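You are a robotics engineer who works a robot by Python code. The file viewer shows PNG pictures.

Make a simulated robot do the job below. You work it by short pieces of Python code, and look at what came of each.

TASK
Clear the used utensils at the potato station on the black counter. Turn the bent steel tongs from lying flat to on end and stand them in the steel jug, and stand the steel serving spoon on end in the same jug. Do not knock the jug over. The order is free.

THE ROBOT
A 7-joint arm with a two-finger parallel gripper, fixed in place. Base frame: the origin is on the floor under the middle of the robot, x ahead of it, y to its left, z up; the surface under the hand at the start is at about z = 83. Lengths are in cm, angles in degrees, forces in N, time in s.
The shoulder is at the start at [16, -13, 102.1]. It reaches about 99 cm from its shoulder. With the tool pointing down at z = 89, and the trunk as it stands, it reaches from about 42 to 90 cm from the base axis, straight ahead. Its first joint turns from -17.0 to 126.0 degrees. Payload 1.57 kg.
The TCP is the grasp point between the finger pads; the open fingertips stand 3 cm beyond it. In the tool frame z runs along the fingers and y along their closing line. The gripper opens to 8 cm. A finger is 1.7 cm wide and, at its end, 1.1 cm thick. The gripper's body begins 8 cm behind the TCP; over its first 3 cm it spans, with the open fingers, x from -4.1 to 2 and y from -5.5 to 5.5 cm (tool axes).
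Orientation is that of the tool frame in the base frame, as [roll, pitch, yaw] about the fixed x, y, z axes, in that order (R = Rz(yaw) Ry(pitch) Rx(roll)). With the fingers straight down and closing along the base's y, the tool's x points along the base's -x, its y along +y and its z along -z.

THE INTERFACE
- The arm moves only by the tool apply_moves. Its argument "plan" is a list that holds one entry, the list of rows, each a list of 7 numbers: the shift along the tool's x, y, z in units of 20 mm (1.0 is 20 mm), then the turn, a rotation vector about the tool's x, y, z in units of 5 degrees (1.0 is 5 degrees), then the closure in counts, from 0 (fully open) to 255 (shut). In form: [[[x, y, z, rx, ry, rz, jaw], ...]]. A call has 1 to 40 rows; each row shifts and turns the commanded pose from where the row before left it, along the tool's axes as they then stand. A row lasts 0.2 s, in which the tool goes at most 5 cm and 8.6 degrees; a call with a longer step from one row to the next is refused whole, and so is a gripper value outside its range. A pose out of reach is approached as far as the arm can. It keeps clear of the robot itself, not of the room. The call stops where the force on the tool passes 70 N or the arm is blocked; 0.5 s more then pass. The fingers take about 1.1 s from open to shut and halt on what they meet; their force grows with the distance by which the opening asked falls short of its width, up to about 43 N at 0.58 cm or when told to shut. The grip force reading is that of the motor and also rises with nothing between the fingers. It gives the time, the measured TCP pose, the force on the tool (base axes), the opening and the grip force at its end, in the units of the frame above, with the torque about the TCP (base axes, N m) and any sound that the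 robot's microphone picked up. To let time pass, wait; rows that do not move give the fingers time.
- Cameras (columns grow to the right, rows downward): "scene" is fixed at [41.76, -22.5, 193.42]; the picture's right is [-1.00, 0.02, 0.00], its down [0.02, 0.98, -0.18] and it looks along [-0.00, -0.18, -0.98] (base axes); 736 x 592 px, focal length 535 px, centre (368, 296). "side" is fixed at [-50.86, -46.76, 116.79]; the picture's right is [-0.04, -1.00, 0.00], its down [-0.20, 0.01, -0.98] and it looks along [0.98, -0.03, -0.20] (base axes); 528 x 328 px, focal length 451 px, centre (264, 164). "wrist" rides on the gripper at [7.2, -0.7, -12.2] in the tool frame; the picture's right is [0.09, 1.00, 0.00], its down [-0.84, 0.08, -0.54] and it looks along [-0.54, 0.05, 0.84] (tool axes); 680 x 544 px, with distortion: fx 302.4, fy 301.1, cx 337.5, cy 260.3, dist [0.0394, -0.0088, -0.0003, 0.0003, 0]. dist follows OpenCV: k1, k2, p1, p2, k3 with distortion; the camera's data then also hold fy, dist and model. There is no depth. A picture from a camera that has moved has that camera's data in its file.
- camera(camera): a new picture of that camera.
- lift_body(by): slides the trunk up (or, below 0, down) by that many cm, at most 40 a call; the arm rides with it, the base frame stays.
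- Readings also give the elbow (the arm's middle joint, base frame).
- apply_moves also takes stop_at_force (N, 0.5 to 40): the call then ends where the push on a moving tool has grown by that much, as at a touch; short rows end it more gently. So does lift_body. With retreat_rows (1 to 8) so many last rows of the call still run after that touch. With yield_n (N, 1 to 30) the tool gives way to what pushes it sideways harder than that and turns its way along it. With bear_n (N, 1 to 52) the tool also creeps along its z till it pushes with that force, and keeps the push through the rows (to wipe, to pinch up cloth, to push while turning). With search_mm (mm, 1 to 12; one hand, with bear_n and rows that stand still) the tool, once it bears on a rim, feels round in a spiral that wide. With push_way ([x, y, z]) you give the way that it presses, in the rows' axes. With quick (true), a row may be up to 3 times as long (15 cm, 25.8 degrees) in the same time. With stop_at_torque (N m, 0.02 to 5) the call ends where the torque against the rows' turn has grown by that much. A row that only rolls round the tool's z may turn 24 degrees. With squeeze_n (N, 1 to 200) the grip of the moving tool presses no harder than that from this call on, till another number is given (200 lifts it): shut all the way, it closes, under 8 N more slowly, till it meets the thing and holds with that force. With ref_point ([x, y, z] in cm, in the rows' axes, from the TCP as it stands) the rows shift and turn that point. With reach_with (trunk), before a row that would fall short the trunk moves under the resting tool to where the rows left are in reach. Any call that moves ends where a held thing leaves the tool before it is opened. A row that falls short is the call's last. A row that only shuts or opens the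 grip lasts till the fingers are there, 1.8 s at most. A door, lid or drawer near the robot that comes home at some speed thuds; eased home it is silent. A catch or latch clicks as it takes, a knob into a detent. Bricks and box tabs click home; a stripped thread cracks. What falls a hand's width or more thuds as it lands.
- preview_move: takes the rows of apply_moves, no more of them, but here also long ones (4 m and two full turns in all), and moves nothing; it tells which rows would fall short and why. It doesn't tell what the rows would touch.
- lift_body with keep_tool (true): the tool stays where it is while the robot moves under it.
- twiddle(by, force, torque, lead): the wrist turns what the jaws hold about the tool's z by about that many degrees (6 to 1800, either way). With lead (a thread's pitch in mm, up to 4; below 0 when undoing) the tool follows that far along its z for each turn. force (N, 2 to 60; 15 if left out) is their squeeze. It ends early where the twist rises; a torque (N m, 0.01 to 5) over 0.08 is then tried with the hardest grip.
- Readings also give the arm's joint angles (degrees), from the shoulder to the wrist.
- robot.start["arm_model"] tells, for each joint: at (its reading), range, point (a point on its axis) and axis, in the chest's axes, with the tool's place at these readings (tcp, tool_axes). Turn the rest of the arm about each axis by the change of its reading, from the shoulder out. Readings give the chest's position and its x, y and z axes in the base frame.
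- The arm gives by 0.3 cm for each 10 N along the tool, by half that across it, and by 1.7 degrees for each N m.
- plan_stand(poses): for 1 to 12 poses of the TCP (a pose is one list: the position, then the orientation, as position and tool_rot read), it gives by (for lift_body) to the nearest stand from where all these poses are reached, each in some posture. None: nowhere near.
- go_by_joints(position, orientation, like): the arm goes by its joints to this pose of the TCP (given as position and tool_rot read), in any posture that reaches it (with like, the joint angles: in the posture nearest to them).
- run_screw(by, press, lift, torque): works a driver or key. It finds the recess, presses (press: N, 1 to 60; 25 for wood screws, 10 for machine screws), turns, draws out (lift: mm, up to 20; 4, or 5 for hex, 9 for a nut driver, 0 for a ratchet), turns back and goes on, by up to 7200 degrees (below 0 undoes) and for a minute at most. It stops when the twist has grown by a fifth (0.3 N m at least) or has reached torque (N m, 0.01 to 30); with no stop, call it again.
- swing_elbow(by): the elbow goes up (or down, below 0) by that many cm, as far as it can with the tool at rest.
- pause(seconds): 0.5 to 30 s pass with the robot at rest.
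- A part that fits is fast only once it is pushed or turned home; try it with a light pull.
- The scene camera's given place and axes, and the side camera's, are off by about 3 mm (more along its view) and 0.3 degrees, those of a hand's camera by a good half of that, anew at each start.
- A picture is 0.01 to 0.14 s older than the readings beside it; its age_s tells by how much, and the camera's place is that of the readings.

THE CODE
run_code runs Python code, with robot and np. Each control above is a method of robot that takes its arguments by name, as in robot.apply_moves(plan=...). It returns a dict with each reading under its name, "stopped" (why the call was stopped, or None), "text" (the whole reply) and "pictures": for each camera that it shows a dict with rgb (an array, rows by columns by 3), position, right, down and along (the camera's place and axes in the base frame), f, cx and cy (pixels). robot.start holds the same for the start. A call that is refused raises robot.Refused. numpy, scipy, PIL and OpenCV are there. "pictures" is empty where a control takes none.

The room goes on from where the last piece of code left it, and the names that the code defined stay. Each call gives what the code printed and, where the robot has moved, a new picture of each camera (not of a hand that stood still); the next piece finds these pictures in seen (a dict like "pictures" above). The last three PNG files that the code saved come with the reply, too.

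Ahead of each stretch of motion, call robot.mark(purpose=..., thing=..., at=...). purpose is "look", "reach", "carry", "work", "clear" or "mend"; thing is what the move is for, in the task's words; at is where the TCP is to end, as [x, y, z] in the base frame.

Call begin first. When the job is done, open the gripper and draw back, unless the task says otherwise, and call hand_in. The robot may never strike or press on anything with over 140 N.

Request:
begin()

```text
The code runs in /workdir/runs/start0.
clock: 0.0
position: [71.01, -3.42, 111.85]
tool_rot: [179.9, -0.1, -180.0]
force: [-0.3, -0.7, 0.2]
ft_torque: [-0.01, -0.02, 0.02]
opening: 8.02
grasp_force: 0.0
joint angles: [-9.7, 23.9, 0.1, 77.1, -0.1, 79.1, 9.8]
elbow: [35.62, -9.6, 137.28]
trunk travel left (down, up): [-59.6, 19.4]
chest position: [16.16, -0.01, 102.03]
chest axes: [[1.0, 0.0004, -0.0005], [-0.0004, 1.0, -0.0003], [0.0005, 0.0003, 1.0]]
at 0 s; pictures: scene, wrist, side
```

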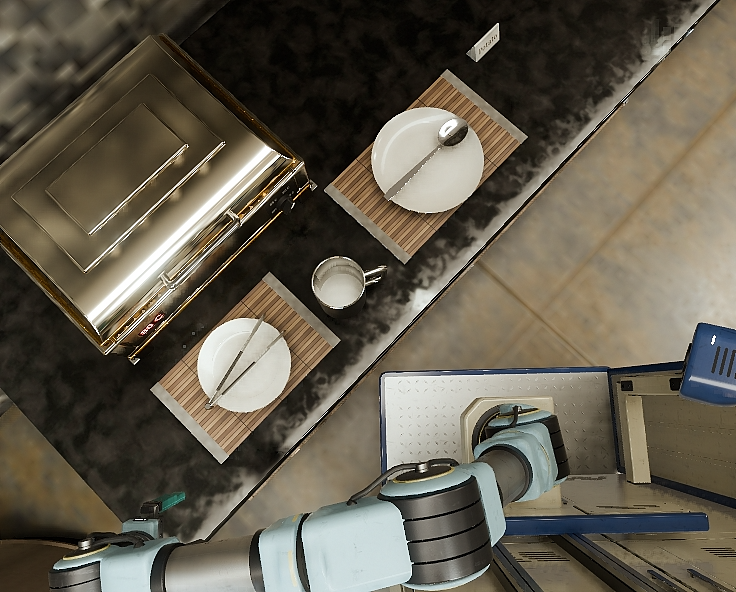

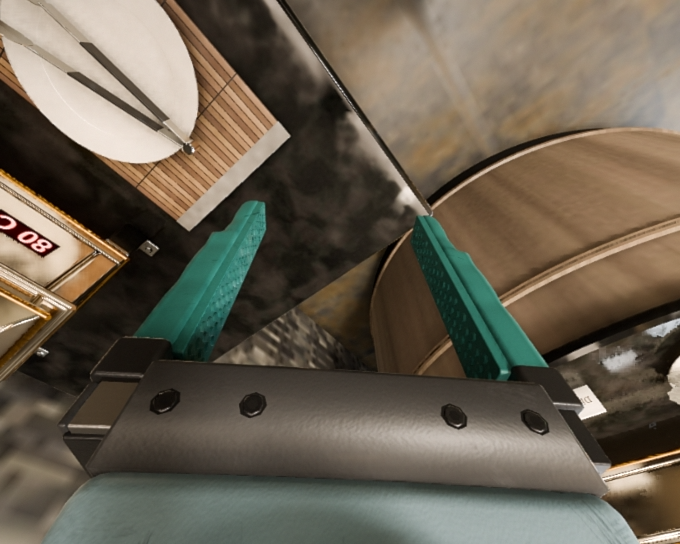

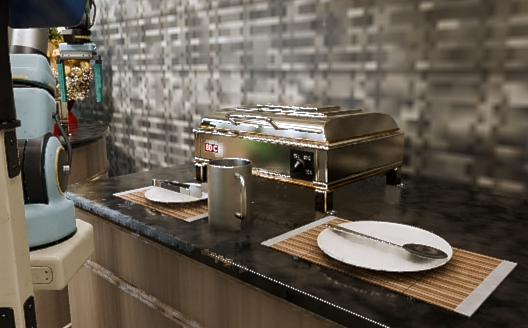

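```python
from PIL import Image
import json
s=robot.start
for k,v in s.items():
    if k not in('pictures','text'): print(k,v)
P=s['pictures']
for c,p in P.items():
    print(c,{k:(v if k!='rgb' else v.shape) for k,v in p.items()})
def crop(p,box,sc,name):
    im=Image.fromarray(p['rgb']).crop(box)
    im=im.resize((im.width*sc,im.height*sc),Image.LANCZOS); im.save(name)
crop(P['scene'],(170,240,410,440),5,'a.png')
crop(P['scene'],(340,80,520,250),6,'b.png')
crop(P['side'],(110,140,470,300),4,'c.png')
```

```text
stopped None
clock 0.0
position [71.01, -3.42, 111.85]
tool_rot [179.9, -0.1, -180.0]
force [-0.3, -0.7, 0.2]
ft_torque [-0.01, -0.02, 0.02]
opening 8.02
grasp_force 0.0
joint angles [-9.7, 23.9, 0.1, 77.1, -0.1, 79.1, 9.8]
elbow [35.62, -9.6, 137.28]
trunk travel left (down, up) [-59.6, 19.4]
chest position [16.16, -0.01, 102.03]
chest axes [[1.0, 0.0004, -0.0005], [-0.0004, 1.0, -0.0003], [0.0005, 0.0003, 1.0]]
arm_model {'at': [-9.71, 23.86, 0.13, 77.07, -0.08, 79.06, 9.83], 'range': [[-15.0, 124.0], [-18.0, 155.0], [-147.0, 147.0], [2.0, 147.0], [-164.0, 164.0], [-115.0, 115.0], [-172.0, 172.0]], 'point': [[-0.05, -13.03, -9.96], [-0.06, -13.03, 0.04], [4.76, -12.21, 11.1], [19.5, -9.68, 35.31], [31.29, -7.64, 36.99], [54.79, -3.57, 32.4], [54.8, -3.57, 25.4]], 'axis': [[0.0005, 0.0003, -1.0], [-0.1686, 0.9857, 0.0002], [0.3982, 0.068, 0.9148], [-0.1706, 0.9853, 0.0011], [0.9675, 0.1678, -0.1891], [-0.1709, 0.9853, -0.0002], [0.0007, -0.0001, -1.0]], 'slides': [False, False, False, False, False, False, False], 'tcp': [54.81, -3.57, 9.9], 'tool_axes': [[-1.0, -0.0002, -0.0007], [-0.0002, 1.0, -0.0001], [0.0007, -0.0001, -1.0]]}
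scene {'position': array([ 41.76, -22.5 , 193.42]), 'right': array([-0.9998,  0.0213,  0.    ]), 'down': array([ 0.021 ,  0.9835, -0.1794]), 'along': array([-0.0038, -0.1794, -0.9838]), 'f': 535.3, 'cx': 368.0, 'cy': 296.0, 'age_s': 0.126, 'rgb': (592, 736, 3)}
wrist {'position': array([ 63.76,  -4.11, 124.11]), 'right': array([-9.250e-02,  9.957e-01, -7.000e-04]), 'down': array([0.8376, 0.0782, 0.5407]), 'along': array([ 0.5385,  0.0494, -0.8412]), 'f': 302.4, 'cx': 337.5, 'cy': 260.3, 'fy': 301.1, 'dist': array([ 0.0394, -0.0088, -0.0003,  0.0003,  0.    ]), 'model': 'radial', 'age_s': 0.132, 'rgb': (544, 680, 3)}
side {'position': array([-50.86, -46.76, 116.79]), 'right': array([-0.0354, -0.9994,  0.    ]), 'down': array([-0.1997,  0.0071, -0.9798]), 'along': array([ 0.9792, -0.0347, -0.1998]), 'f': 450.6, 'cx': 264.0, 'cy': 164.0, 'age_s': 0.121, 'rgb': (328, 528, 3)}
at 0 s; pictures: a.png, b.png, c.png
```

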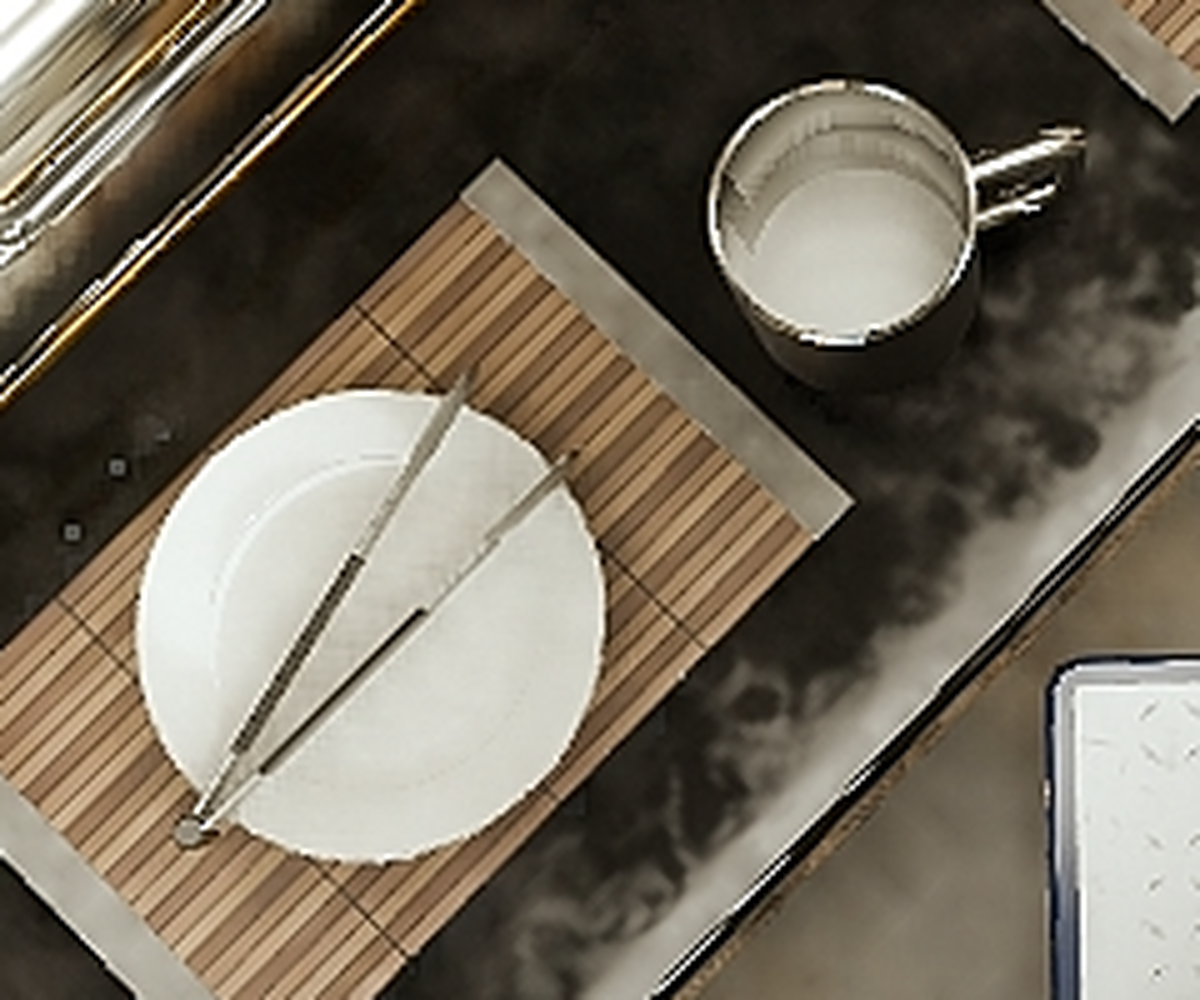

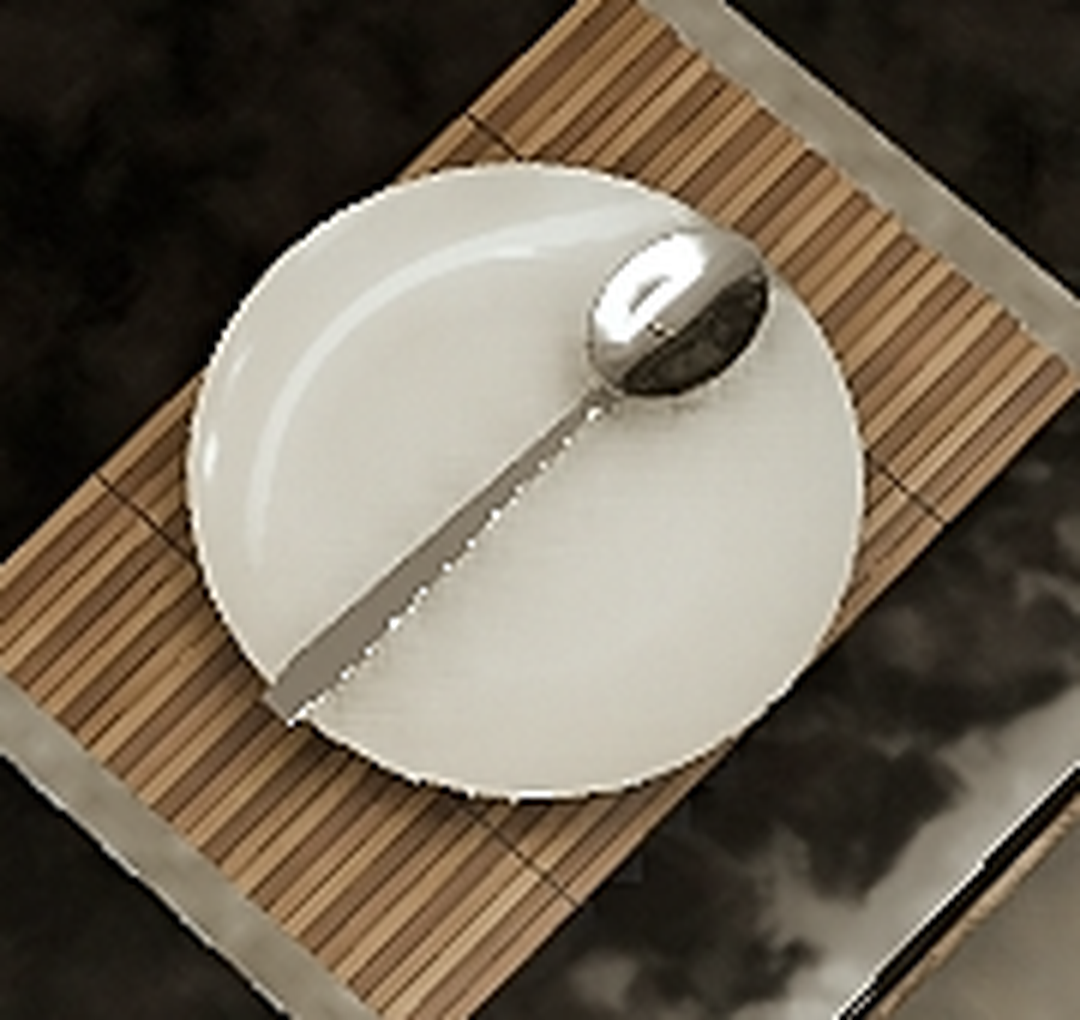

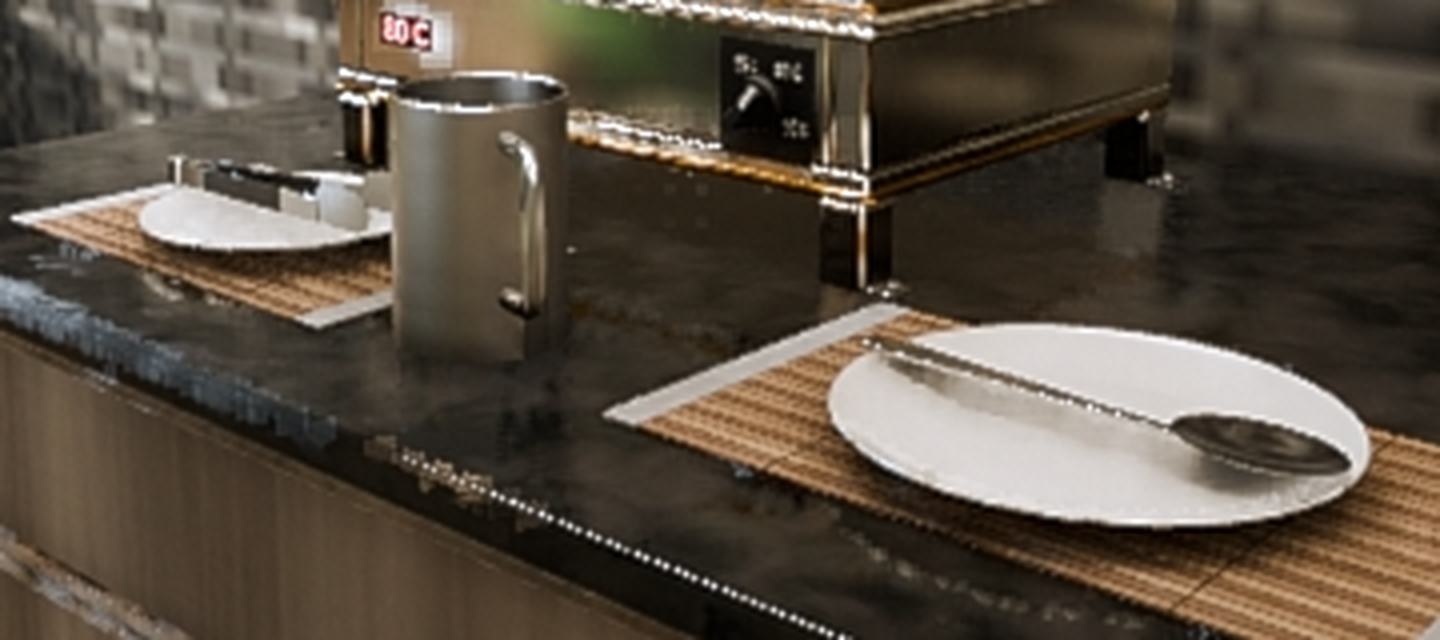

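```python
import cv2
from scipy.spatial.transform import Rotation as Rot
def ray(p,u,v):
    if 'dist' in p:
        K=np.array([[p['f'],0,p['cx']],[0,p['fy'],p['cy']],[0,0,1]])
        x,y=cv2.undistortPoints(np.array([[[u,v]]],float),K,np.array(p['dist']))[0,0]
    else:
        x,y=(u-p['cx'])/p['f'],(v-p['cy'])/p['f']
    d=np.array(p['along'])+x*np.array(p['right'])+y*np.array(p['down'])
    return np.array(p['position'],float),d/np.linalg.norm(d)
def onz(p,u,v,z):
    o,d=ray(p,u,v); return o+d*(z-o[2])/d[2]
def tri(*rs):
    A=np.zeros((3,3));b=np.zeros(3)
    for o,d in rs:
        M=np.eye(3)-np.outer(d,d);A+=M;b+=M@o
    X=np.linalg.solve(A,b)
    return X.round(2),[round(float(np.linalg.norm(np.cross(X-o,d))),2) for o,d in rs]
def proj(p,X):
    X=np.atleast_2d(X)-p['position']
    x=X@p['right']/(X@p['along']);y=X@p['down']/(X@p['along'])
    if 'dist' in p:
        k1,k2,p1,p2,k3=p['dist'];r=x*x+y*y;f=1+k1*r+k2*r*r+k3*r**3
        x,y=x*f+2*p1*x*y+p2*(r+2*x*x),y*f+p1*(r+2*y*y)+2*p2*x*y
    return np.c_[p['cx']+p['f']*x,p['cy']+p.get('fy',p['f'])*y]
S,D,W=P['scene'],P['side'],P['wrist']
a=lambda u,v:(170+u/5-.5,240+v/5-.5)
b=lambda u,v:(340+u/6-.5,80+v/6-.5)
c=lambda u,v:(110+u/4-.5,140+v/4-.5)
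print('mat1 corner',tri(ray(S,*a(853,502)),ray(D,*c(312,327))))
print('mat2 corner',tri(ray(S,*a(1175,122)),ray(D,*c(603,414))))
print('mat2 corner',tri(ray(S,324,190),ray(D,*c(893,303))))
print('mat1 corner',tri(ray(S,221,463),ray(D,*c(10,218)),ray(W,290,135)))
print('mat1 corner',tri(ray(S,150,389),ray(W,188,231)))
print('hinge',tri(ray(S,*a(190,830)),ray(D,*c(177,158)),ray(W,189,149)))
print('jug rim',tri(ray(S,*a(843,212)),ray(D,*c(480,92))))
print('spoon end',tri(ray(S,*b(277,707)),ray(D,*c(868,343))))
print('spoon tip',tri(ray(S,*b(752,245)),ray(D,*c(1350,462))))
print('spoon neck',tri(ray(S,*b(608,385)),ray(D,*c(1172,428))))
print('plate2',tri(ray(S,*b(527,480)),ray(D,*c(1098,420))))
crop(W,(0,0,300,240),4,'a.png')
crop(D,(135,150,265,240),10,'b.png')
crop(D,(310,210,460,280),9,'c.png')
```

```text
mat1 corner (array([ 47.2 , -33.18,  83.71]), [0.3, 0.3])
mat2 corner (array([ 33.49, -49.12,  83.63]), [0.11, 0.11])
mat2 corner (array([ 50.35, -66.34,  83.58]), [0.27, 0.27])
mat1 corner (array([71.28, -9.32, 83.68]), [0.42, 0.38, 0.34])
mat1 corner (array([ 86.05, -24.25,  83.87]), [0.35, 0.35])
hinge (array([ 73.25, -20.51,  87.37]), [0.48, 0.32, 0.34])
jug rim (array([ 46.81, -42.69,  97.27]), [0.09, 0.09])
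spoon end (array([ 37.17, -62.98,  85.91]), [0.21, 0.21])
spoon tip (array([ 19.59, -80.18,  86.46]), [0.05, 0.05])
spoon neck (array([ 25.03, -74.75,  86.01]), [0.27, 0.27])
plate2 (array([ 27.9 , -71.95,  85.16]), [0.07, 0.07])
at 0 s; pictures: a.png, b.png, c.png
```

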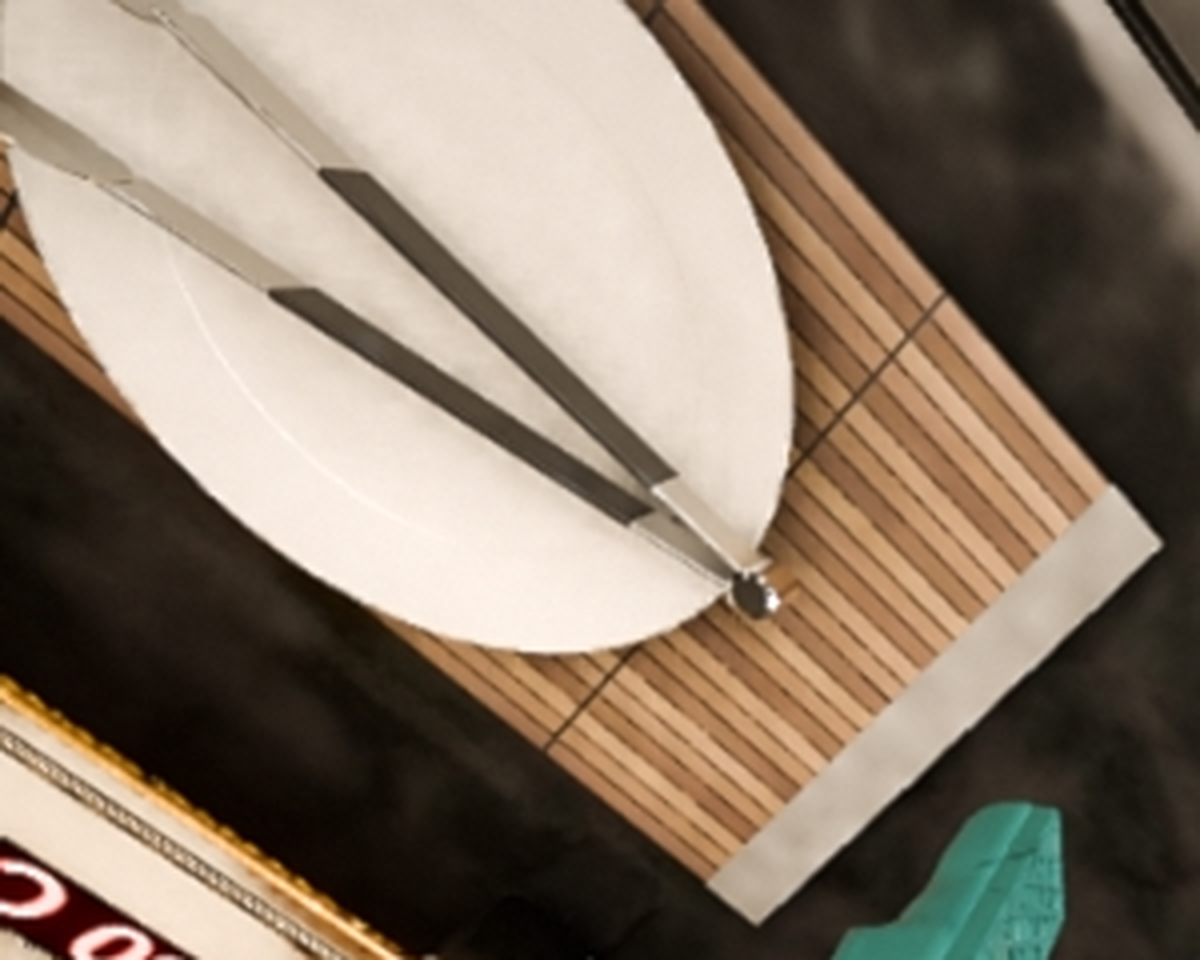

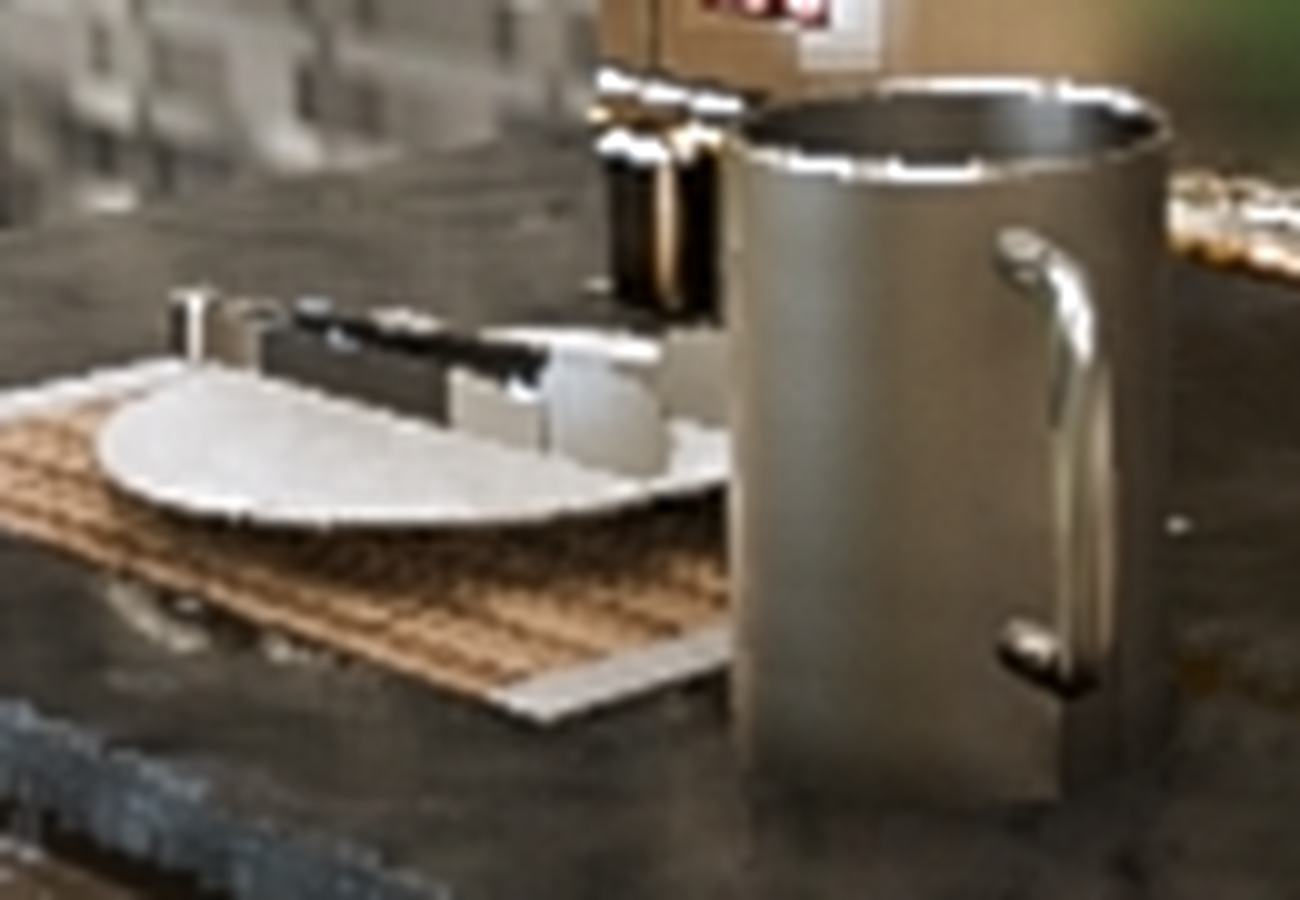

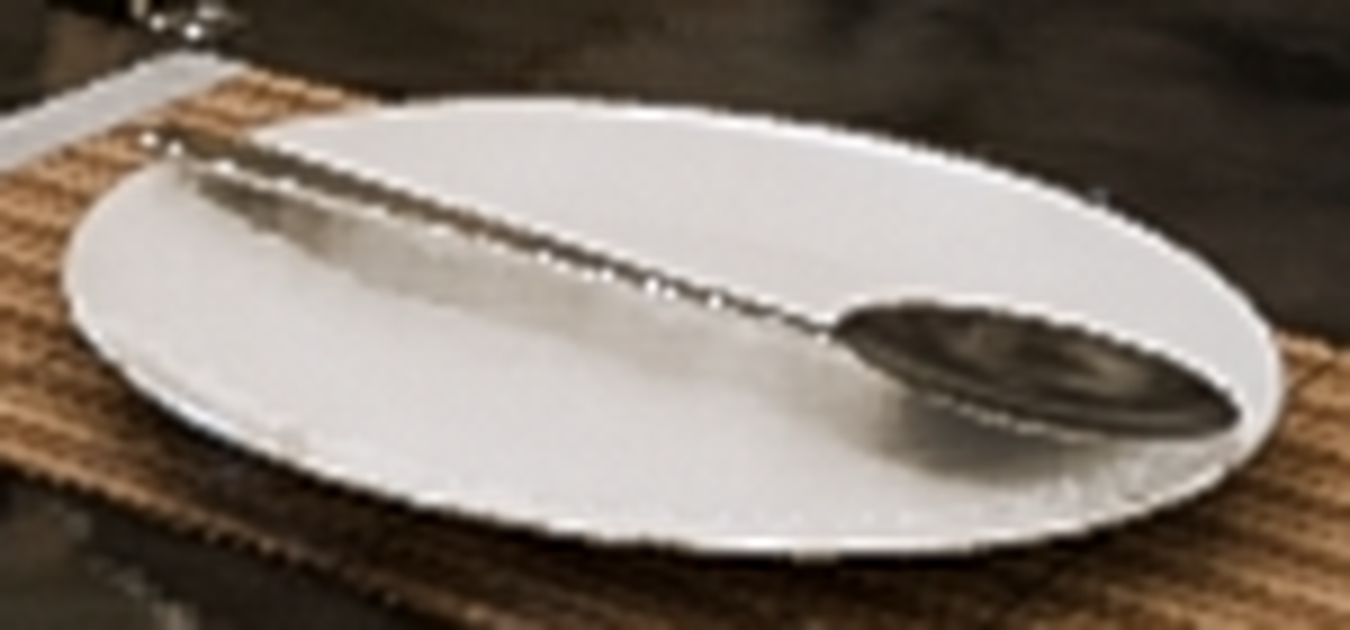

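```python
w=lambda u,v:(u/4-.5,v/4-.5)
print('sleeve ends far',tri(ray(S,*a(355,556)),ray(W,*w(270,292))),tri(ray(S,*a(422,610)),ray(W,*w(320,171))))
print('sleeve ends near',tri(ray(S,*a(237,748)),ray(W,*w(628,524))),tri(ray(S,*a(262,772)),ray(W,*w(652,486))))
H=onz(S,*a(190,830),87.4);t1=onz(S,*a(470,368),87.6);t2=onz(S,*a(577,453),87.6)
print(H,t1,t2,np.linalg.norm(t1-t2),np.linalg.norm((t1+t2)/2-H),((t1+t2)/2-H))
for uv in[(708,212),(977,212),(843,80),(843,344)]: print('rim',onz(S,*a(*uv),97.3))
for uv in[(137,625),(606,620),(372,389),(372,862)]: print('plate1',onz(S,*a(*uv),85.4))
for uv in[(188,480),(864,480),(527,162),(527,800)]: print('plate2',onz(S,*b(*uv),85.6))
for uv in[(262,692),(293,724),(588,388),(606,410),(625,262),(735,365)]: print('spoon',onz(S,*b(*uv),86))
print('chafer corner',tri(ray(S,303,162),ray(D,327,143)),tri(ray(S,104,350),ray(D,194,129)), tri(ray(S,224,143),ray(D,327,113)))
def Rof(r): return Rot.from_euler('xyz',r['tool_rot'],degrees=True).as_matrix()
R0=Rof(s);p0=np.array(s['position'])
for uv,yy in[((264,202),-4),((266,229),-4),((205,360),-4),((416,216),4),((412,243),4),((470,376),4),((503,370),4)]:
    o,d=ray(W,*uv);o=R0.T@(o-p0);d=R0.T@d;print('finger',(o+d*(yy-o[1])/d[1]).round(2))
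Z=np.array([0,0,1.])
def gripR(d,al):
    d=np.array([d[0],d[1],0.]);d/=np.linalg.norm(d);al=np.radians(al)
    z=-Z*np.cos(al)+d*np.sin(al);x=d*np.cos(al)+Z*np.sin(al)
    return np.c_[x,np.cross(z,x),z]
def eul(R): return Rot.from_matrix(R).as_euler('xyz',degrees=True).round(2).tolist()
def rows_of(p,R,poses):
    out=[]
    for q,Q,j in poses:
        out.append([*(R.T@(q-p)/2),*(Rot.from_matrix(R.T@Q).as_rotvec(degrees=True)/5),float(j)]);p,R=q,Q
    return [[float(x) for x in r] for r in out]
dT=((t1+t2)/2-H);dT[2]=0;dT/=np.linalg.norm(dT)
dS=np.array([19.59-37.17,-80.18+62.98,0]);dS/=np.linalg.norm(dS)
def upR(d,R,ang=90): return Rot.from_rotvec(np.cross(Z,d)*np.radians(ang)).as_matrix()@R
RT=gripR(dT,35);RS=gripR(dS,35)
J=np.array([46.8,-42.7,97.3])
ps=[(np.array([74,-19,97.]),RT,100),(np.array([71,-24,88.]),RT,100),(np.array([69,-24,104.]),RT,255),(J+[0,0,19],upR(dT,RT),255),(J+[0,0,4],upR(dT,RT),255),(J+[-6,-6,15],upR(dT,RT),255),(np.array([36,-64,100.]),RS,100),(np.array([34,-66,87.5]),RS,100),(np.array([34,-66,105]),RS,100),(J+[0,0,22],upR(dS,RS),255),(J+[0,0,6],upR(dS,RS),255)]
print(upR(dT,RT))
print(robot.preview_move(plan=[rows_of(p0,R0,ps)])['text'])
```

```text
sleeve ends far (array([ 67.14, -31.48,  86.87]), [0.24, 0.24]) (array([ 64.43, -29.3 ,  86.84]), [0.22, 0.22])
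sleeve ends near (array([ 71.81, -24.05,  86.49]), [0.33, 0.33]) (array([ 70.74, -23.1 ,  86.58]), [0.29, 0.29])
[ 72.95494775 -20.90044371  87.4       ] [ 62.29768217 -38.76984067  87.6       ] [ 58.00116085 -35.26514379  87.6       ] 5.544636660136653 20.58593586467909 [-12.80552625 -16.11704852   0.2       ]
rim [ 51.76603987 -42.87803363  97.3       ]
rim [ 41.90106074 -42.66786754  97.3       ]
rim [ 46.75870881 -47.76274024  97.3       ]
rim [ 46.87070691 -37.87176217  97.3       ]
plate1 [ 75.92886674 -28.97568344  85.4       ]
plate1 [ 57.13235556 -28.77443878  85.4       ]
plate1 [ 66.70336215 -38.32834477  85.4       ]
plate1 [ 66.32206986 -19.47865183  85.4       ]
plate2 [ 40.09947536 -71.93311057  85.6       ]
plate2 [ 15.912417   -71.41782317  85.6       ]
plate2 [ 27.46041433 -84.03227845  85.6       ]
plate2 [ 28.46400187 -59.70299126  85.6       ]
spoon [ 37.67802365 -63.73899431  86.        ]
spoon [ 36.62007714 -62.53230067  86.        ]
spoon [ 25.6899444  -74.95937826  86.        ]
spoon [ 25.08329483 -74.10196624  86.        ]
spoon [ 24.13592613 -79.80606705  86.        ]
spoon [ 20.37421522 -75.73138618  86.        ]
chafer corner (array([ 52.87, -65.05, 100.48]), [0.15, 0.15]) (array([ 87.62, -30.56,  99.74]), [0.42, 0.42]) (array([ 66.01, -66.78, 106.13]), [0.57, 0.57])
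finger [ 0.86 -4.    2.84]
finger [-0.84 -4.    3.05]
finger [-0.68 -4.   -6.09]
finger [1.02 4.   2.38]
finger [-0.34  4.    1.89]
finger [-0.23  4.   -6.42]
finger [ 1.25  4.   -7.32]
[[-3.56811311e-01 -7.82952464e-01  5.09579363e-01]
 [-4.49083084e-01  6.22081538e-01  6.41357111e-01]
 [-8.19152044e-01 -6.54787495e-17 -5.73576436e-01]]
every row is in reach
at 0 s; pictures: scene, wrist, side
```

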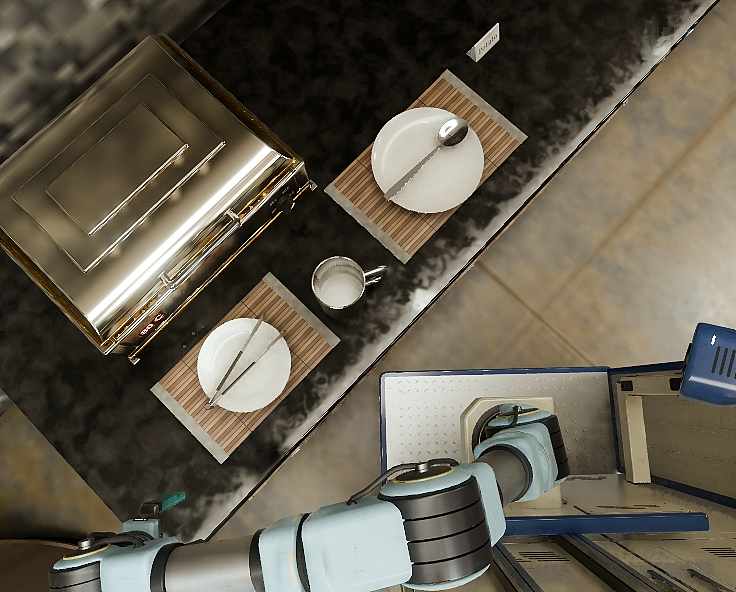

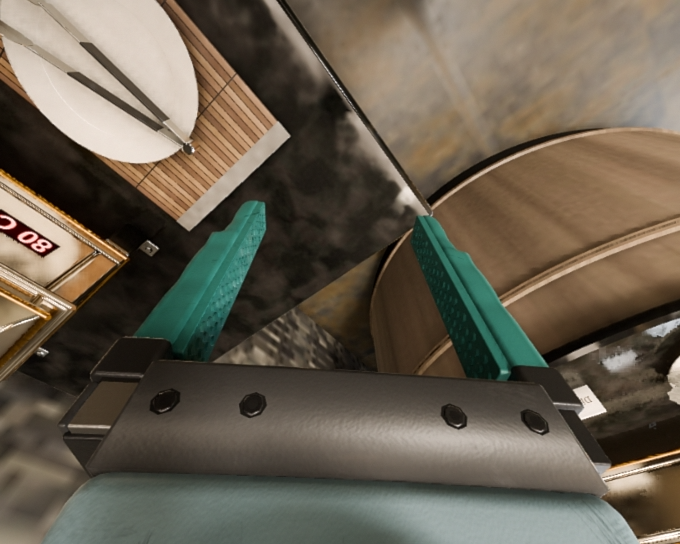

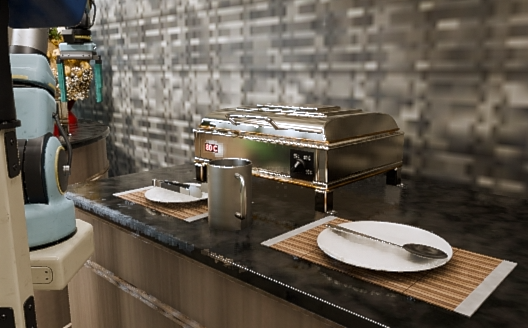

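```python
from scipy.spatial.transform import Slerp
from scipy.interpolate import PchipInterpolator
def path(p,R,j,way,vmax=3.6,wmax=7.0,nmin=3):
    # smooth path through waypoints (pos,R,jaw), eased at both ends
    ps=np.array([p]+[x[0] for x in way],float);Rs=Rot.from_matrix([R]+[x[1] for x in way]);js=[j]+[x[2] for x in way]
    seg=[max(np.linalg.norm(ps[i+1]-ps[i])/vmax,np.degrees((Rs[i].inv()*Rs[i+1]).magnitude())/wmax,1e-3) for i in range(len(way))]
    t=np.r_[0,np.cumsum(seg)];f=PchipInterpolator(t,ps);sl=Slerp(t,Rs)
    n=max(nmin,int(np.ceil(t[-1]+1.8)))
    wv=np.array([min(1,(i+1)/2.7,(n-i)/2.7) for i in range(n)]);u=np.clip(np.cumsum(wv)/wv.sum()*t[-1],0,t[-1])
    return [(f(x),sl(x).as_matrix(),round(float(np.interp(x,t,js)))) for x in u]
cur=dict(p=p0,R=R0,j=0)
def run(poses,**kw):
    r=robot.apply_moves(plan=[rows_of(cur['p'],cur['R'],poses)],**kw)
    cur.update(p=np.array(r['position']),R=Rof(r),j=poses[-1][2])
    print(r['text']);print('aim',poses[-1][0].round(2),eul(poses[-1][1]))
    return r
def mk(way,**kw): return path(cur['p'],cur['R'],cur['j'],way,**kw)
def prev(poses): print(len(poses),robot.preview_move(plan=[rows_of(cur['p'],cur['R'],poses)])['text'])
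Hh=np.array([73.1,-20.7,86.3])
G=Hh+4.5*dT
tcpT=G-RT[:,2]*(3-1.3)
pre=tcpT+6*Z-2.5*dT
po=mk([(pre,RT,95)]);prev(po)
robot.mark(purpose='reach',thing='bent steel tongs',at=tcpT.round(1).tolist())
r=run(po)
```

```text
11 every row is in reach
clock: 3.2
position: [72.34, -21.67, 93.83]
tool_rot: [-179.8, -35.0, -128.8]
force: [-0.3, 0.3, 0.4]
ft_torque: [0.0, 0.02, 0.0]
opening: 5.12
grasp_force: 0.0
joint angles: [2.0, 46.0, 5.8, 74.9, -29.8, 85.2, -39.0]
elbow: [47.64, -13.7, 127.09]
joints allow a turn about the tool's z of: [220.0, -150.0]
trunk travel left (down, up): [-59.6, 19.4]
chest position: [16.17, -0.02, 102.0]
chest axes: [[1.0, 0.0, -0.0006], [0.0, 1.0, -0.0002], [0.0006, 0.0002, 1.0]]
aim [ 72.46 -21.5   93.69] [-180.0, -35.0, -128.47]
at 3 s; pictures: scene, wrist, side
```

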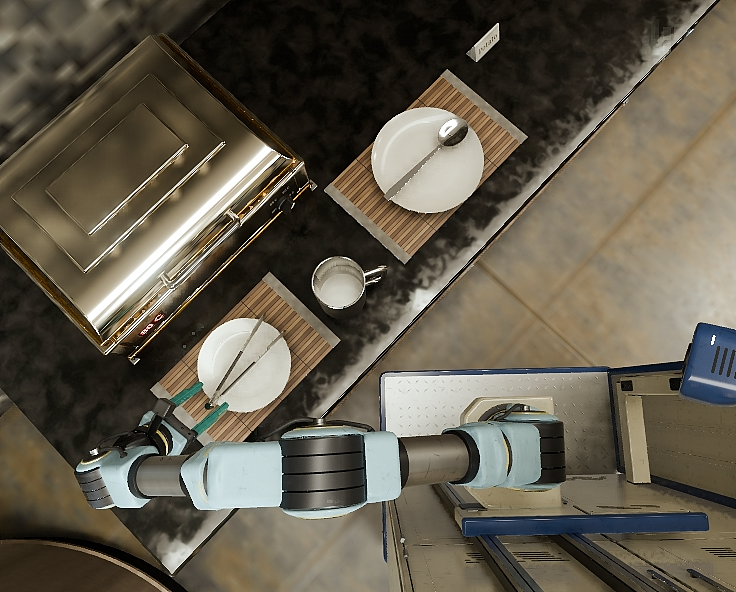

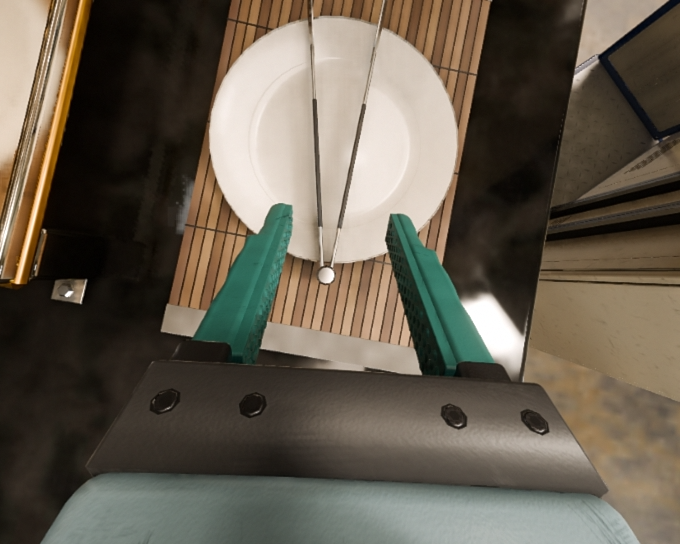

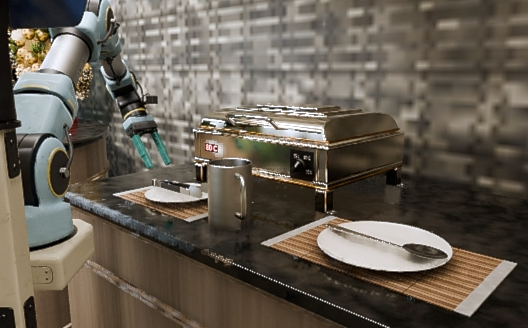

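```python
W2=seen['wrist']
print('hinge',tri(ray(W,*w(752,597)),ray(W2,326,275)))
print('sleeve far',tri(ray(W,*w(270,292)),ray(W2,314,99)),tri(ray(W,*w(320,171)),ray(W2,364,104)))
print('sleeve near',tri(ray(W,*w(628,524)),ray(W2,320,226)),tri(ray(W,*w(652,486)),ray(W2,339,228)))
print('mat corner',tri(ray(W,*w(758,924)),ray(W2,161,331)))
print('mat line',tri(ray(W,*w(546,749)),ray(W2,185,225)))
# plate rim height: best agreement of the rim circle in both pictures
def circ(Pts):
    A=np.c_[2*Pts[:,:2],np.ones(len(Pts))];x=np.linalg.lstsq(A,(Pts[:,:2]**2).sum(1),rcond=None)[0]
    r=np.sqrt(x[2]+x[0]**2+x[1]**2);return x[:2].round(2),round(r,2),round(float(np.std(np.linalg.norm(Pts[:,:2]-x[:2],axis=1))),3)
for z in(84.5,85,85.3,85.6,86):
    pts=[onz(W,*w(*uv),z) for uv in[(560,653),(793,390),(640,10),(135,415),(15,185),(370,603)]]+[onz(W2,*uv,z) for uv in[(209,130),(458,145),(335,16),(345,263)]]
    print(z,circ(np.array(pts)))
for uv,yy in[((292,205),-2.56),((391,214),2.56)]:
    o,d=ray(W2,*uv);o=cur['R'].T@(o-cur['p']);d=cur['R'].T@d;print('finger',(o+d*(3-o[2])/d[2]).round(2))
crop(W2,(190,0,480,300),4,'a.png')
```

```text
hinge (array([ 73.64, -20.8 ,  87.02]), [0.04, 0.04])
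sleeve far (array([ 67.35, -31.5 ,  86.99]), [0.02, 0.02]) (array([ 64.62, -29.28,  87.05]), [0.02, 0.02])
sleeve near (array([ 72.03, -23.89,  86.96]), [0.01, 0.01]) (array([ 70.98, -23.05,  86.85]), [0.0, 0.0])
mat corner (array([ 86.73, -24.4 ,  83.16]), [0.0, 0.0])
mat line (array([ 80.7 , -30.54,  82.85]), [0.02, 0.02])
84.5 (array([ 67.01, -29.25]), np.float64(9.74), 0.079)
85 (array([ 67.06, -28.98]), np.float64(9.57), 0.054)
85.3 (array([ 67.09, -28.81]), np.float64(9.46), 0.092)
85.6 (array([ 67.12, -28.65]), np.float64(9.36), 0.14)
86 (array([ 67.15, -28.43]), np.float64(9.22), 0.208)
finger [ 0.63 -2.63  3.  ]
finger [0.61 2.77 3.  ]
at 3 s; pictures: a.png
```

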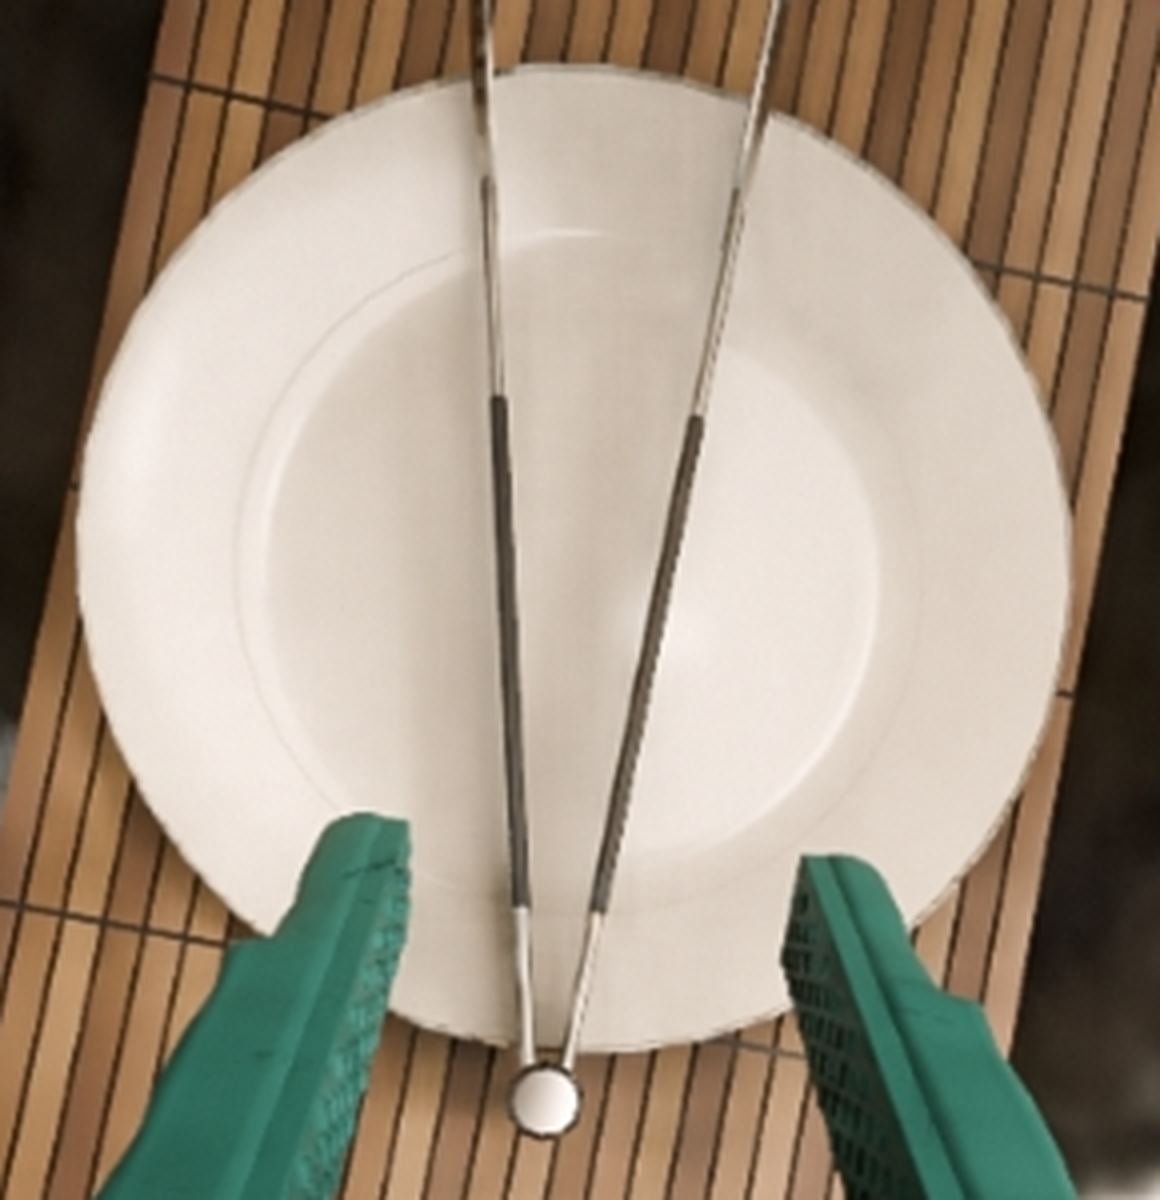

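```python
Hh=np.array([73.64,-20.8,86.0])
G=Hh+4.8*dT
tcpT=G-RT[:,2]*(3-1.25)
robot.mark(purpose='reach',thing='bent steel tongs',at=tcpT.round(1).tolist())
r=run(mk([(tcpT,RT,140)],vmax=0.7),stop_at_force=5)
if not r['stopped']:
    r=run([(cur['p'],cur['R'],255)],squeeze_n=35)
```

```text
clock: 6.5
position: [71.32, -23.76, 87.49]
tool_rot: [180.0, -35.2, -128.0]
force: [0.1, -0.6, -0.1]
ft_torque: [0.0, 0.0, -0.01]
opening: 3.61
grasp_force: 0.1
joint angles: [3.5, 49.3, 4.8, 79.9, -31.3, 77.1, -37.1]
elbow: [48.79, -14.76, 125.31]
joints allow a turn about the tool's z of: [220.0, -150.0]
trunk travel left (down, up): [-59.6, 19.4]
chest position: [16.17, -0.03, 102.0]
chest axes: [[1.0, 0.0, -0.0007], [0.0, 1.0, -0.0001], [0.0007, 0.0001, 1.0]]
aim [ 71.28 -23.77  87.43] [-180.0, -35.0, -128.47]
clock: 8.2
position: [71.32, -23.83, 87.38]
tool_rot: [179.9, -35.3, -128.0]
force: [0.3, -0.4, -0.1]
mean force: [-0.15, 0.14, 0.05]
ft_torque: [0.0, -0.02, 0.02]
opening: 0.62
grasp_force: 38.9
joint angles: [3.5, 49.4, 4.8, 79.7, -31.3, 77.3, -37.2]
elbow: [49.05, -14.71, 125.27]
joints allow a turn about the tool's z of: [220.0, -150.0]
trunk travel left (down, up): [-59.6, 19.4]
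chest position: [16.17, -0.03, 102.0]
chest axes: [[1.0, 0.0, -0.0007], [0.0, 1.0, -0.0001], [0.0007, 0.0001, 1.0]]
heard: thud
aim [ 71.32 -23.76  87.49] [-180.0, -35.2, -128.0]
at 8 s; pictures: scene, wrist, side
```

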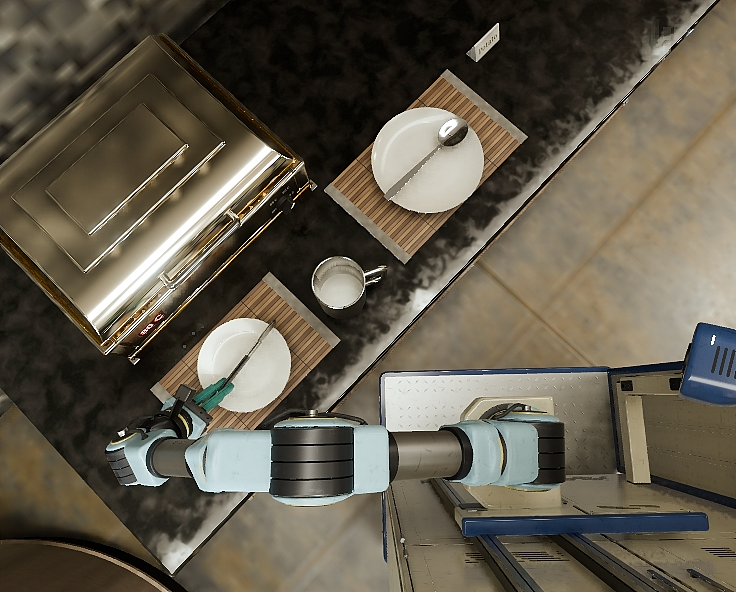

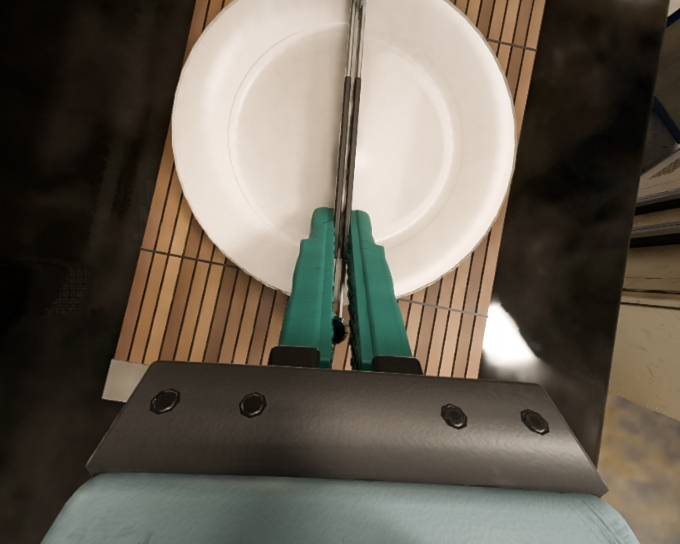

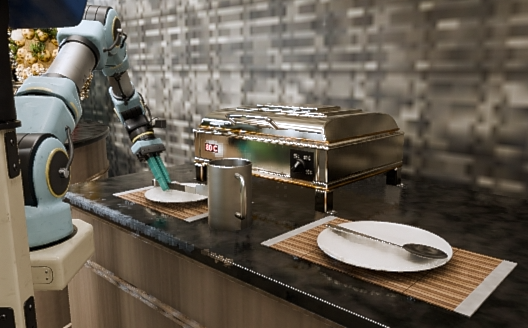

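```python
Rg=cur['R'].copy();pg=cur['p'].copy()
tipT=Rg.T@(Hh+20.6*dT+[0,0,0.3]-pg);hinT=Rg.T@(Hh-pg);print(tipT,hinT)
J=np.array([47.0,-42.75,97.0])
R80=upR(dT,RT,80)
tip_pre=J-0.5*dT+3*Z
end=tip_pre-R80@tipT
way=[(pg+[0,0,5],upR(dT,RT,3),255),(pg+[-2.5,-2,16],upR(dT,RT,28),255),(end+[9,7,-1],upR(dT,RT,66),255),(end,R80,255)]
po=mk(way,vmax=3.0,wmax=6)
for q,Q,_ in po:
    t=q+Q@tipT;print(q.round(1),t.round(1),round(np.linalg.norm((t-J)[:2]),1))
prev(po)
```

```text
[13.07339963  0.18717321 10.58013198] [-3.91183045  0.03915219 -1.07877229]
[ 71.3 -23.8  88.5] [ 60.8 -36.9  87.2] 15.0
[ 71.3 -23.8  90.7] [ 60.8 -36.8  89. ] 15.0
[ 71.3 -23.9  93.5] [ 60.8 -36.7  90.8] 15.1
[ 70.9 -24.1  96.3] [ 60.7 -36.7  91.8] 15.0
[ 70.3 -24.6  99. ] [ 60.4 -36.8  92.9] 14.7
[ 69.5 -25.3 101.5] [ 60.1 -36.9  93.8] 14.3
[ 68.6 -26.  103.8] [ 59.7 -36.9  94.6] 14.0
[ 67.5 -26.8 106.2] [ 59.2 -36.9  95.6] 13.5
[ 66.  -27.9 108.6] [ 58.4 -37.1  96.7] 12.7
[ 64.2 -29.2 110.9] [ 57.4 -37.4  97.9] 11.7
[ 62.2 -30.7 113. ] [ 56.3 -37.8  98.9] 10.5
[ 60.1 -32.2 114.6] [ 55.2 -38.1  99.7] 9.4
[ 58.  -33.7 115.6] [ 54.1 -38.4  99.9] 8.3
[ 56.  -35.3 116. ] [ 52.7 -39.1 100. ] 6.8
[ 53.7 -37.  116.4] [ 51.1 -40.  100. ] 4.9
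[ 51.3 -38.9 116.6] [ 49.4 -41.1 100.1] 2.9
[ 49.5 -40.4 116.7] [ 48.  -41.9 100. ] 1.3
[ 48.6 -41.1 116.7] [ 47.3 -42.4 100. ] 0.5
18 every row is in reach
at 8 s; pictures: scene, wrist, side
```

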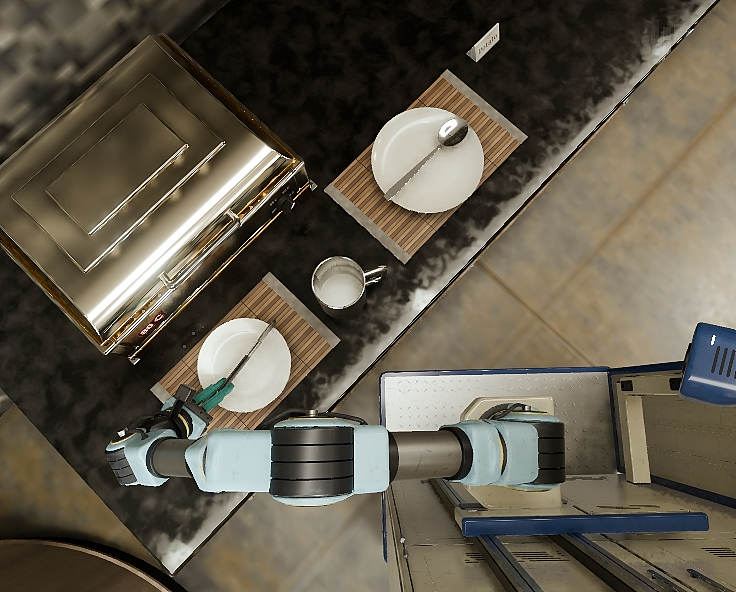

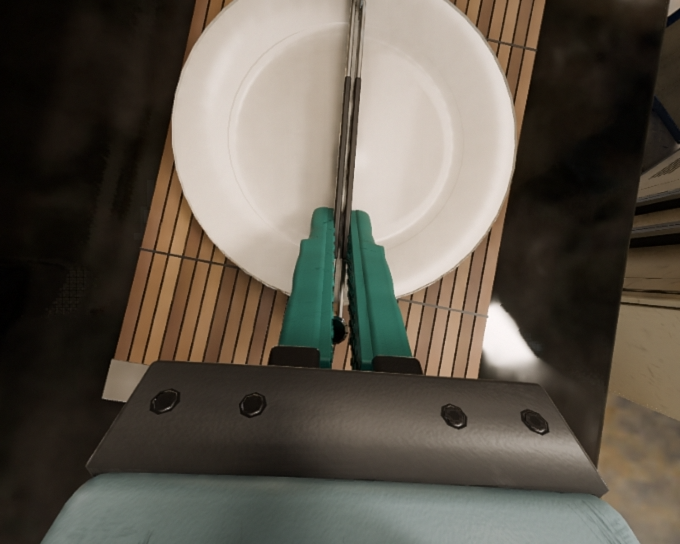

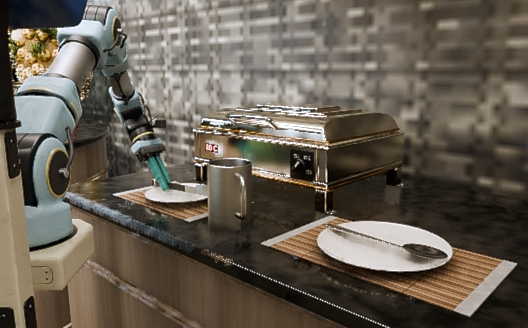

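```python
robot.mark(purpose='carry',thing='bent steel tongs',at=(end-[0,0,16.4]).round(1).tolist())
r=run(po)
for cn,box,sc,nm in(('scene',(270,200,420,330),7,'a.png'),('side',(170,40,320,240),5,'b.png')):
    p=robot.camera(camera=cn)['pictures'][cn];crop(p,box,sc,nm)
    print(cn,(proj(p,[cur['p']+cur['R']@tipT,cur['p']+cur['R']@hinT,J])+.5-box[:2])*sc)
```

```text
clock: 12.2
position: [48.4, -41.12, 116.82]
tool_rot: [179.9, 45.1, -128.7]
force: [0.2, 0.4, -1.0]
ft_torque: [-0.02, 0.03, 0.0]
opening: 0.62
grasp_force: 38.6
joint angles: [67.2, 10.8, 7.1, 98.7, 40.1, 90.3, -118.3]
elbow: [20.5, -23.11, 140.9]
joints allow a turn about the tool's z of: [290.0, -50.0]
trunk travel left (down, up): [-59.6, 19.4]
chest position: [16.14, -0.06, 102.0]
chest axes: [[1.0, 0.0001, -0.0003], [-0.0001, 1.0, 0.0002], [0.0003, -0.0002, 1.0]]
aim [ 48.55 -41.09 116.73] [-180.0, 45.0, -128.47]
scene [[460.91906082 570.93828941]
 [278.28276455 501.24587759]
 [473.72978148 580.06013347]]
side [[293.40558237 550.21944136]
 [223.33979784  78.94886743]
 [303.55026896 619.697775  ]]
at 12 s; pictures: scene, wrist, side, a.png, b.png
```

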